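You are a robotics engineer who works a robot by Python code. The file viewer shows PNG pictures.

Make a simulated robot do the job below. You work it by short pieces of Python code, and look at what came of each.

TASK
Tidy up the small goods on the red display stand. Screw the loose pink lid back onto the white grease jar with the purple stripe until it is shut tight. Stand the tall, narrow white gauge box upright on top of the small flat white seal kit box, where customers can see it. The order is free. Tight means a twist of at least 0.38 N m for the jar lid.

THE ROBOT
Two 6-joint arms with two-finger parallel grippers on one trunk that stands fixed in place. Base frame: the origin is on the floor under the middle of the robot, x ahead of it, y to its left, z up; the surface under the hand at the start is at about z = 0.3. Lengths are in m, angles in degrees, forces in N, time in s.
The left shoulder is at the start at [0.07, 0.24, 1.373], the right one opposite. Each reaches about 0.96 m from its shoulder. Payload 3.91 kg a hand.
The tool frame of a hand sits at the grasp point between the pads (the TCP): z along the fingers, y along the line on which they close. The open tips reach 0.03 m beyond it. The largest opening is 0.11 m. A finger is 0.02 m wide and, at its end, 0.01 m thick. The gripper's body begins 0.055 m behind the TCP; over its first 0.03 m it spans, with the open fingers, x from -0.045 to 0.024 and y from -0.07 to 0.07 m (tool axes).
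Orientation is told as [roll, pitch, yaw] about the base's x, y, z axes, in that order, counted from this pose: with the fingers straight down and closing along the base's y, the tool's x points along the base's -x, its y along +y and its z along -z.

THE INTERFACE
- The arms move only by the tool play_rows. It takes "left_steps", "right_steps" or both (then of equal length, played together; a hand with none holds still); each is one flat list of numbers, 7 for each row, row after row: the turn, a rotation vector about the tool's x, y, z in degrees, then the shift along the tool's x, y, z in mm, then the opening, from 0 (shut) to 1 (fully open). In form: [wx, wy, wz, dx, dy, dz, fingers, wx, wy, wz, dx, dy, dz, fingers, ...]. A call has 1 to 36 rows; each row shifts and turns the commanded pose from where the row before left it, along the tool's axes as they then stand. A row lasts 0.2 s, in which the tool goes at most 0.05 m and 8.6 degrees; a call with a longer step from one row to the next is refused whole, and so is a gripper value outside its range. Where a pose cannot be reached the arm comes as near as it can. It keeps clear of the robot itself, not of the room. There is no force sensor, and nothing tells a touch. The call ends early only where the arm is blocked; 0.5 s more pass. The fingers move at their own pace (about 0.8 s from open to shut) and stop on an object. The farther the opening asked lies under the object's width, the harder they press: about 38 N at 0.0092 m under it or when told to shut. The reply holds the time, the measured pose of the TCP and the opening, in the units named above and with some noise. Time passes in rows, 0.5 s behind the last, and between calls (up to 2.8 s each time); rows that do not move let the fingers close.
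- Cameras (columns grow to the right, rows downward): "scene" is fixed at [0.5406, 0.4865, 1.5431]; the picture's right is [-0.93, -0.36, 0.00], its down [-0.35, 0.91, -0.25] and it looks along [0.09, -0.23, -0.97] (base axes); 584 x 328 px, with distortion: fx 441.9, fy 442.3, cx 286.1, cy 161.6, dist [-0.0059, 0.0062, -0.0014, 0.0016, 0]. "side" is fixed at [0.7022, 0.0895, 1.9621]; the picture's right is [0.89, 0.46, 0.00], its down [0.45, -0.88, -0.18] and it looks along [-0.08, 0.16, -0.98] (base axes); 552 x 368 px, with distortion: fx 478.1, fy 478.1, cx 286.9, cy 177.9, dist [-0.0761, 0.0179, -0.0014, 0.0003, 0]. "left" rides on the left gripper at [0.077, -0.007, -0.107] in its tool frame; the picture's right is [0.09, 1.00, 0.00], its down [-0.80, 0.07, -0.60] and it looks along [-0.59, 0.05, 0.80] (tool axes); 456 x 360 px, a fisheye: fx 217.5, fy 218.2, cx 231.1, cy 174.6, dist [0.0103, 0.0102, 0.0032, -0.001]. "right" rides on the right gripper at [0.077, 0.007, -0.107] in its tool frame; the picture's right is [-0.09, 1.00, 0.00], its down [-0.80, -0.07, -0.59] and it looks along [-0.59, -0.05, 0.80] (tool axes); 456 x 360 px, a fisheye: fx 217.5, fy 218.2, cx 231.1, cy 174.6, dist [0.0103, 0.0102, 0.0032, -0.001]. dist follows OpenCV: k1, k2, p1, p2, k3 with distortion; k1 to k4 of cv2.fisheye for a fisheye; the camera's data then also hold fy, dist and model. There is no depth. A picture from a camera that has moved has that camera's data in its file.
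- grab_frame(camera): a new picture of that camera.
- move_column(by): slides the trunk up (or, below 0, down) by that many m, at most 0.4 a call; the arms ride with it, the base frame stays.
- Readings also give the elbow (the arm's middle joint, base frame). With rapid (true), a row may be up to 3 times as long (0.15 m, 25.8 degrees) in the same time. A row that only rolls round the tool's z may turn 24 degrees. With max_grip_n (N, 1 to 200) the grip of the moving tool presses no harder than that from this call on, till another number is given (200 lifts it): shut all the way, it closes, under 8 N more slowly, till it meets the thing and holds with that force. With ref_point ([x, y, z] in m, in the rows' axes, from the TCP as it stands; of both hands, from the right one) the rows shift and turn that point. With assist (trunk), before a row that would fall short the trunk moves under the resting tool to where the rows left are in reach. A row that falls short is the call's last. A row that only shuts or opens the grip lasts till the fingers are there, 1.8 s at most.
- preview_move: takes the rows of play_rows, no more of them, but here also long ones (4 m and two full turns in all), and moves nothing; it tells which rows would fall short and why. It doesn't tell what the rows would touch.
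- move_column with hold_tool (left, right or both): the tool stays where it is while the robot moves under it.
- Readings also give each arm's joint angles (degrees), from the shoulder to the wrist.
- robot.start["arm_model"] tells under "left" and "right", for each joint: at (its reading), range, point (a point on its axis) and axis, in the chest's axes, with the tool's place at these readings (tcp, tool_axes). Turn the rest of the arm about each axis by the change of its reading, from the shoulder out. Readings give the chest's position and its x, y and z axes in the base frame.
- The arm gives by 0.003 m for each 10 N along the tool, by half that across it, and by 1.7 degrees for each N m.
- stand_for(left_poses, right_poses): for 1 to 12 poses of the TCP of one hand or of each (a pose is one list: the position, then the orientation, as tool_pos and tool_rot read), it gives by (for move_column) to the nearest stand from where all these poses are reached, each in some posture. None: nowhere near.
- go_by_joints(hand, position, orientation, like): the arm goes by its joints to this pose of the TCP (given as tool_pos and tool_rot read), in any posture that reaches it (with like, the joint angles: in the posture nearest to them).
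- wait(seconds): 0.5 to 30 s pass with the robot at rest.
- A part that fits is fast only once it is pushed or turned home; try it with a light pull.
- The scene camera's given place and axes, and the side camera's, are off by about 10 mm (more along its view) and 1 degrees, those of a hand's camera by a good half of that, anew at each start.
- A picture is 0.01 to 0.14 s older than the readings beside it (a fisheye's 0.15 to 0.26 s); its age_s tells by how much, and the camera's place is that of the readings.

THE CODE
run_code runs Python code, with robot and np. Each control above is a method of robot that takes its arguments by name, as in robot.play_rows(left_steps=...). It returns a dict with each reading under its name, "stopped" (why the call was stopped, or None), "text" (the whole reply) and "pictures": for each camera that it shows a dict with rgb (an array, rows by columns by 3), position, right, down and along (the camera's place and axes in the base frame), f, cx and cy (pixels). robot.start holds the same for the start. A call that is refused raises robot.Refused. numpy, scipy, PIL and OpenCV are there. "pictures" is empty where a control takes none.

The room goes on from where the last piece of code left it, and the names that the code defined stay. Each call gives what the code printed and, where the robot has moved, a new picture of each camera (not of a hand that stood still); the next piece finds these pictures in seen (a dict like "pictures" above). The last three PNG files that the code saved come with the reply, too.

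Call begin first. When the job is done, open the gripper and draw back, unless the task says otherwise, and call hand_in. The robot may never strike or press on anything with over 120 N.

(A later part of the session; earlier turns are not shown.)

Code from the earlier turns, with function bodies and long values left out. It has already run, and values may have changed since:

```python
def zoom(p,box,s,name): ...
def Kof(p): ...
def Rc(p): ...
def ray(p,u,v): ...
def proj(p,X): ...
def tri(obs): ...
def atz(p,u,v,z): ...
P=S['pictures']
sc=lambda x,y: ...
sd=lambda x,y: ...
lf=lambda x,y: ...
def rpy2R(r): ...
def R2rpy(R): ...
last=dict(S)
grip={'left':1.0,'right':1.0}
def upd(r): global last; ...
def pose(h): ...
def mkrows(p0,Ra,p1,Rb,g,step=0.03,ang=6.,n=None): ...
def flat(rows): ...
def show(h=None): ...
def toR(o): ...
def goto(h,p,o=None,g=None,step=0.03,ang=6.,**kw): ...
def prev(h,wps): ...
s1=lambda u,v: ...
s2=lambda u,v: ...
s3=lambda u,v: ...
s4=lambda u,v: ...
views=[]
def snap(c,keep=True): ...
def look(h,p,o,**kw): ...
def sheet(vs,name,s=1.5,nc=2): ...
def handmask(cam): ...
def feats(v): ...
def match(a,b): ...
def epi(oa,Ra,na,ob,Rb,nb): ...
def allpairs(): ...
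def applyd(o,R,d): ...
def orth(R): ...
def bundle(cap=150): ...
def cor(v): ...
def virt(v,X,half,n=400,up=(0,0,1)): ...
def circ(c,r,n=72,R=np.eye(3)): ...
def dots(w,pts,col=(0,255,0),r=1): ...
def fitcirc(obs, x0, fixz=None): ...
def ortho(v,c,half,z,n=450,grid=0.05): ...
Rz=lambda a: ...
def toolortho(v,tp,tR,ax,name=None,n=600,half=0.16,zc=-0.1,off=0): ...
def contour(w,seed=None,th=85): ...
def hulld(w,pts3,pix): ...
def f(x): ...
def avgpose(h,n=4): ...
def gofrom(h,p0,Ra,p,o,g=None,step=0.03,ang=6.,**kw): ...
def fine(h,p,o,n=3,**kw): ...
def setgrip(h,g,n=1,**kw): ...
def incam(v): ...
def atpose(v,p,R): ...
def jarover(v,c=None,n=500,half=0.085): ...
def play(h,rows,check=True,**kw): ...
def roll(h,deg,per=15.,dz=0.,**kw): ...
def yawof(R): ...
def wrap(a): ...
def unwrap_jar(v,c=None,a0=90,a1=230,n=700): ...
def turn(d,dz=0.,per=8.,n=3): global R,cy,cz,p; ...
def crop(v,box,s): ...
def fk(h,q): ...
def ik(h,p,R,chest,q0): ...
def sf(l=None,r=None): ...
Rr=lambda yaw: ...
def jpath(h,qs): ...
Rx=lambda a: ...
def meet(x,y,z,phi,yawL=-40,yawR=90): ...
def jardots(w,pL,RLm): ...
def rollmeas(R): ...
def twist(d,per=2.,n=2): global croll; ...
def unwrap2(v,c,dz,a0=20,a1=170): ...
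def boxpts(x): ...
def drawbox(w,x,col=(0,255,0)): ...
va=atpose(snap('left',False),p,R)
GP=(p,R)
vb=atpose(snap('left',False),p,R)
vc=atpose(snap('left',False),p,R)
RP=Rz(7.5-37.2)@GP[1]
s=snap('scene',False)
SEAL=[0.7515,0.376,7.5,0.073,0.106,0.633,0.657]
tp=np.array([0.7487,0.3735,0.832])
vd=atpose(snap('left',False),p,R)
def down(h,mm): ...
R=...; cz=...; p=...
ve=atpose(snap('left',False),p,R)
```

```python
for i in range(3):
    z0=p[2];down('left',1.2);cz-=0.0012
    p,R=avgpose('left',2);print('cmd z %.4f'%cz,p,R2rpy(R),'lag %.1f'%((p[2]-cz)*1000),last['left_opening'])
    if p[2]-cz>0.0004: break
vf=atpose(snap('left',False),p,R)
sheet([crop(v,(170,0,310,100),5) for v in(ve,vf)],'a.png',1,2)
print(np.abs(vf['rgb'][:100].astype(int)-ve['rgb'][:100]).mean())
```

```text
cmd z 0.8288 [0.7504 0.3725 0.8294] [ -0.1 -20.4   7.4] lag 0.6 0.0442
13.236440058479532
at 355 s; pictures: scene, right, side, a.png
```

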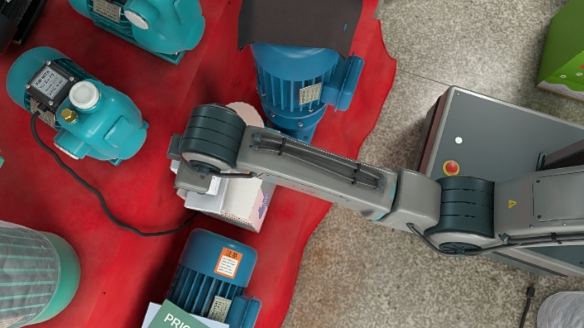

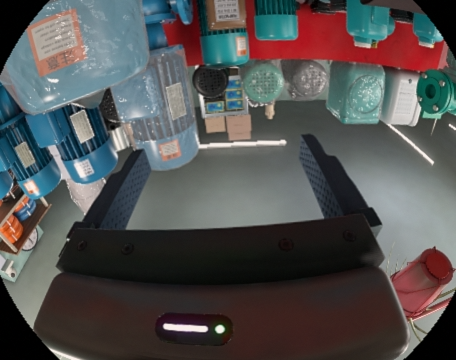

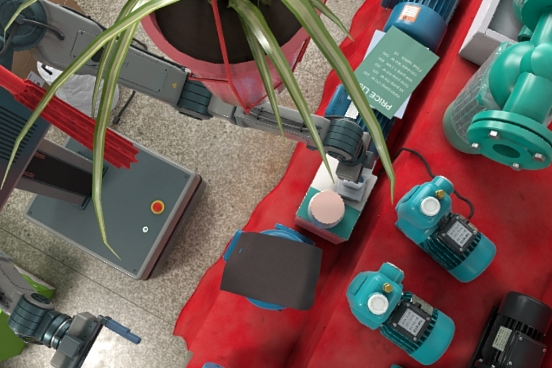

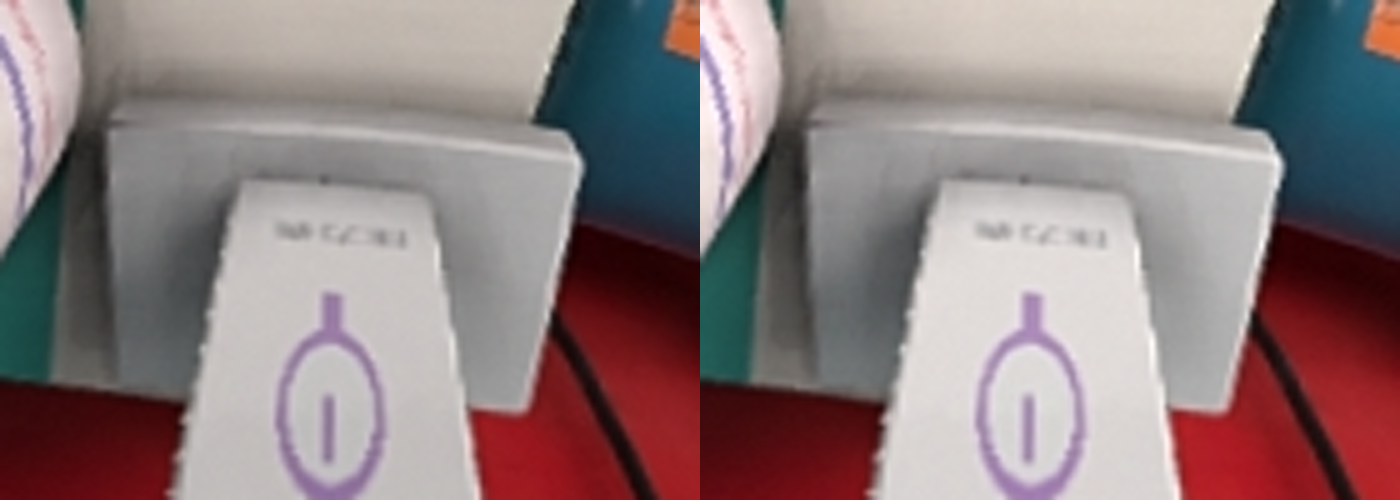

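```python
down('left',-1.0)
play('left',[[0,0,0,0,0,0,g] for g in (0.38,0.42,0.46,0.5,0.55,0.6,0.68,0.76,0.85,0.85)])
upd(robot.wait(seconds=1.0));show('left');vg=snap('left',False)
play('left',[[0,0,0,0,0,-9,0.85]]*9)
p,R=avgpose('left',2);show('left');vh=atpose(snap('left',False),p,R)
GB2=[0.7525,0.3735,7.5,0.045,0.045,0.653,0.852]
sheet([crop(vg,(110,0,350,240),3),drawbox(virt(vh,[0.752,0.374,0.77],0.14,720,up=(1,0,1)),GB2)],'a.png',1,2)
```

```text
left [0.7503, 0.3733, 0.827] [-0.1, -20.1, 7.5] open 0.0934 j [38.8, 12.9, 0.0, 69.0, 9.7, -88.0, 2.5] elb [0.3358, 0.332, 0.9129]
left [0.7233, 0.3694, 0.9041] [-0.1, -20.1, 7.5] open 0.0934 j [39.2, 14.4, 0.0, 81.5, 11.3, -100.6, 4.3] elb [0.335, 0.3399, 0.9156]
at 364 s; pictures: scene, right, left, side, a.png
```

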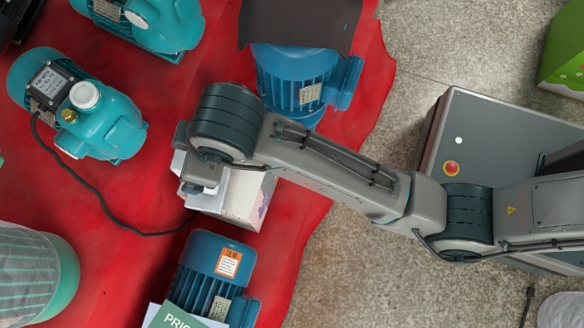

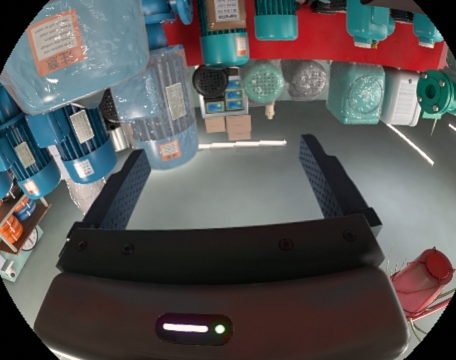

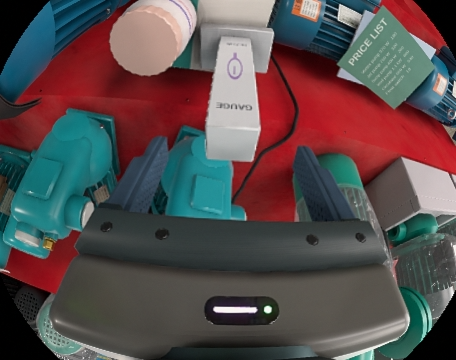

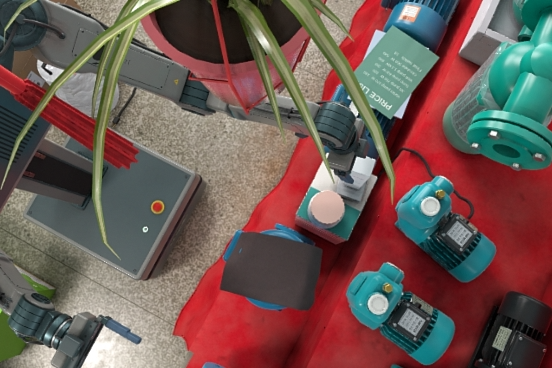

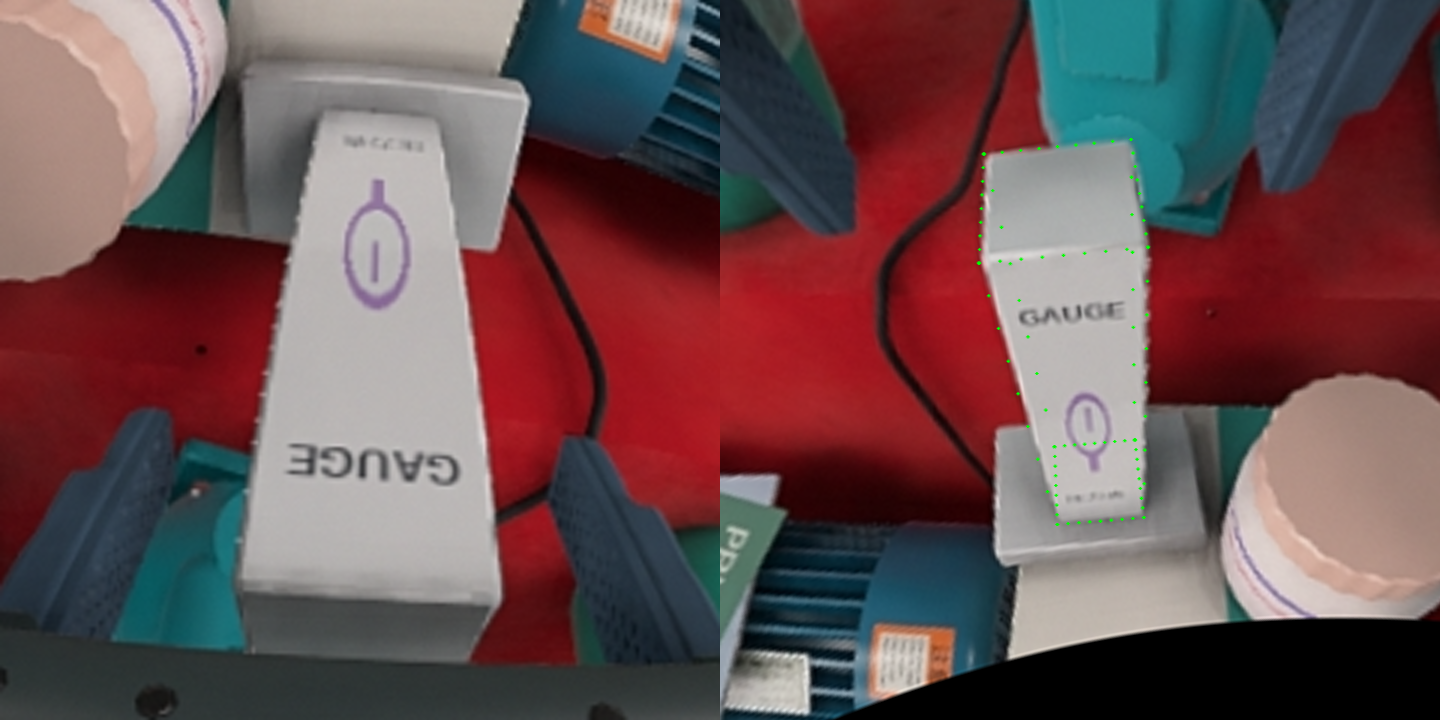

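```python
goto('left',[0.62,0.38,0.915],[0,-35,0],step=0.02,g=1.0,max_grip_n=200)
goto('left',[0.47,0.42,0.84],[0,-55,-10],step=0.025)
upd(robot.wait(seconds=3));show()
vz=snap('left',False);s=snap('scene',False);sd_=snap('side',False)
sheet([virt(vz,[0.74,0.32,0.73],0.19,800)],'a.png',1,1)
sheet([P['scene'],s],'b.png',1.3,2)
sheet([P['side'],sd_],'c.png',1.3,2)
```

```text
left [0.4704, 0.4211, 0.8407] [-0.4, -54.7, -9.6] open 0.1097 j [-26.9, 59.8, 0.0, 121.4, 23.3, -30.8, 34.7] elb [-0.0066, 0.5933, 1.017]
right [0.4787, -0.2401, 1.0014] [-73.9, -89.7, 73.5] open 0.1097 j [-15.2, 0.4, 0.0, 140.4, -0.6, -35.2, 0.7] elb [-0.02, -0.2437, 0.8081]
at 371 s; pictures: scene, left, side, a.png, b.png, c.png
```

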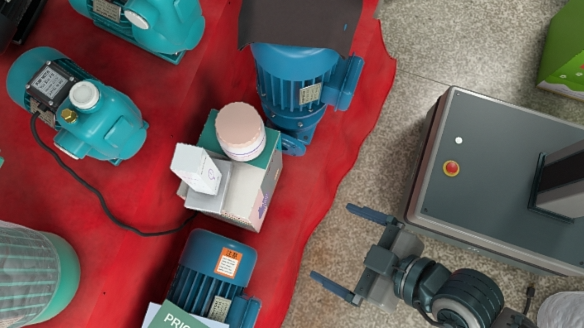

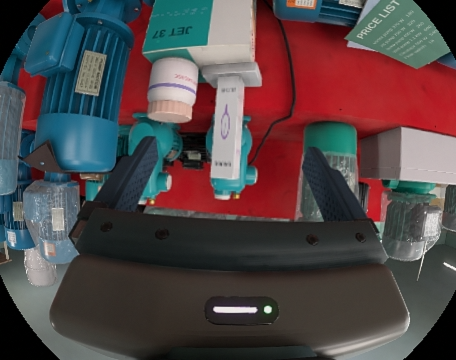

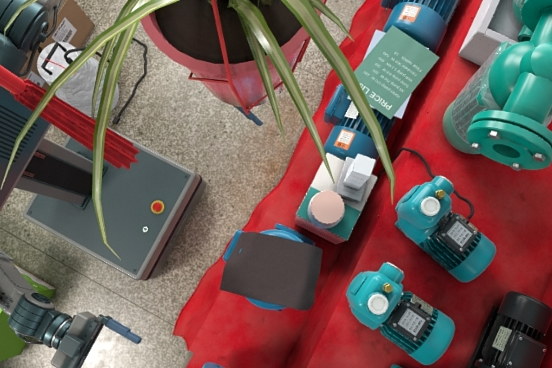

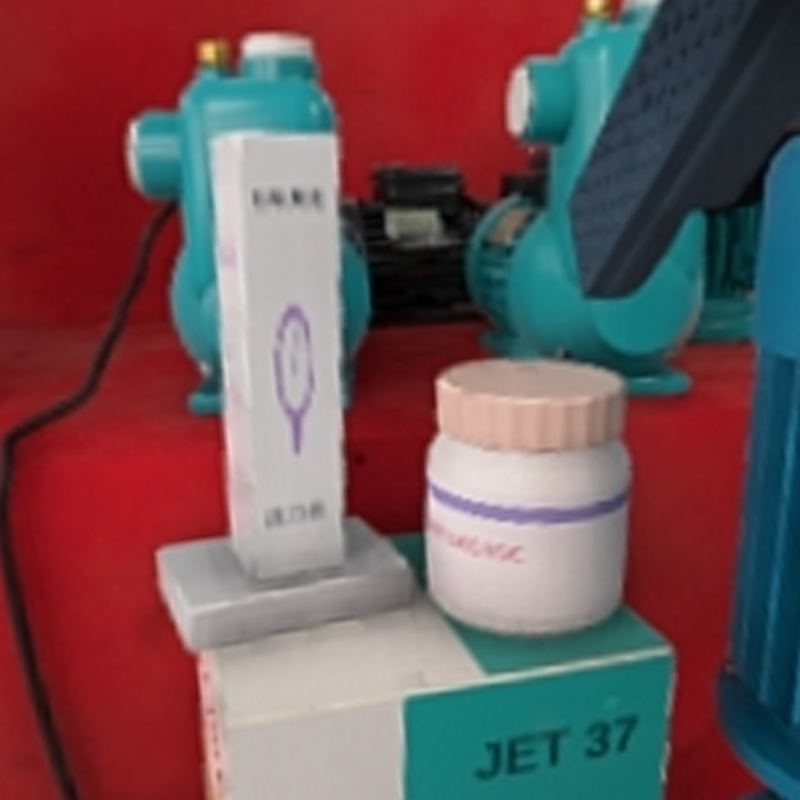

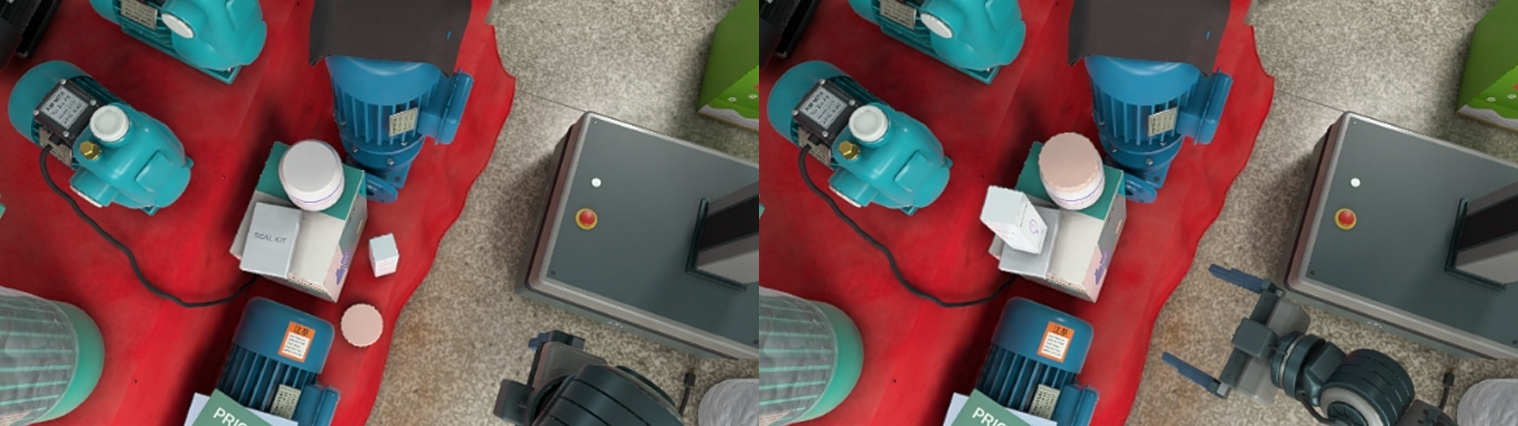

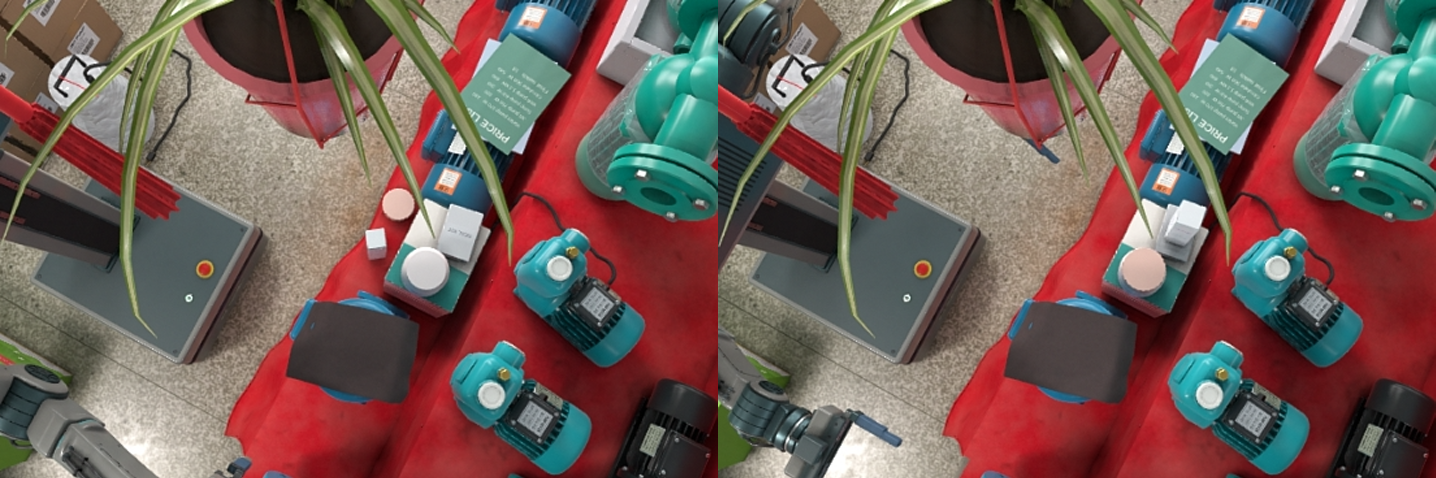

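Request:
hand_in()

```text
Handed in.
```

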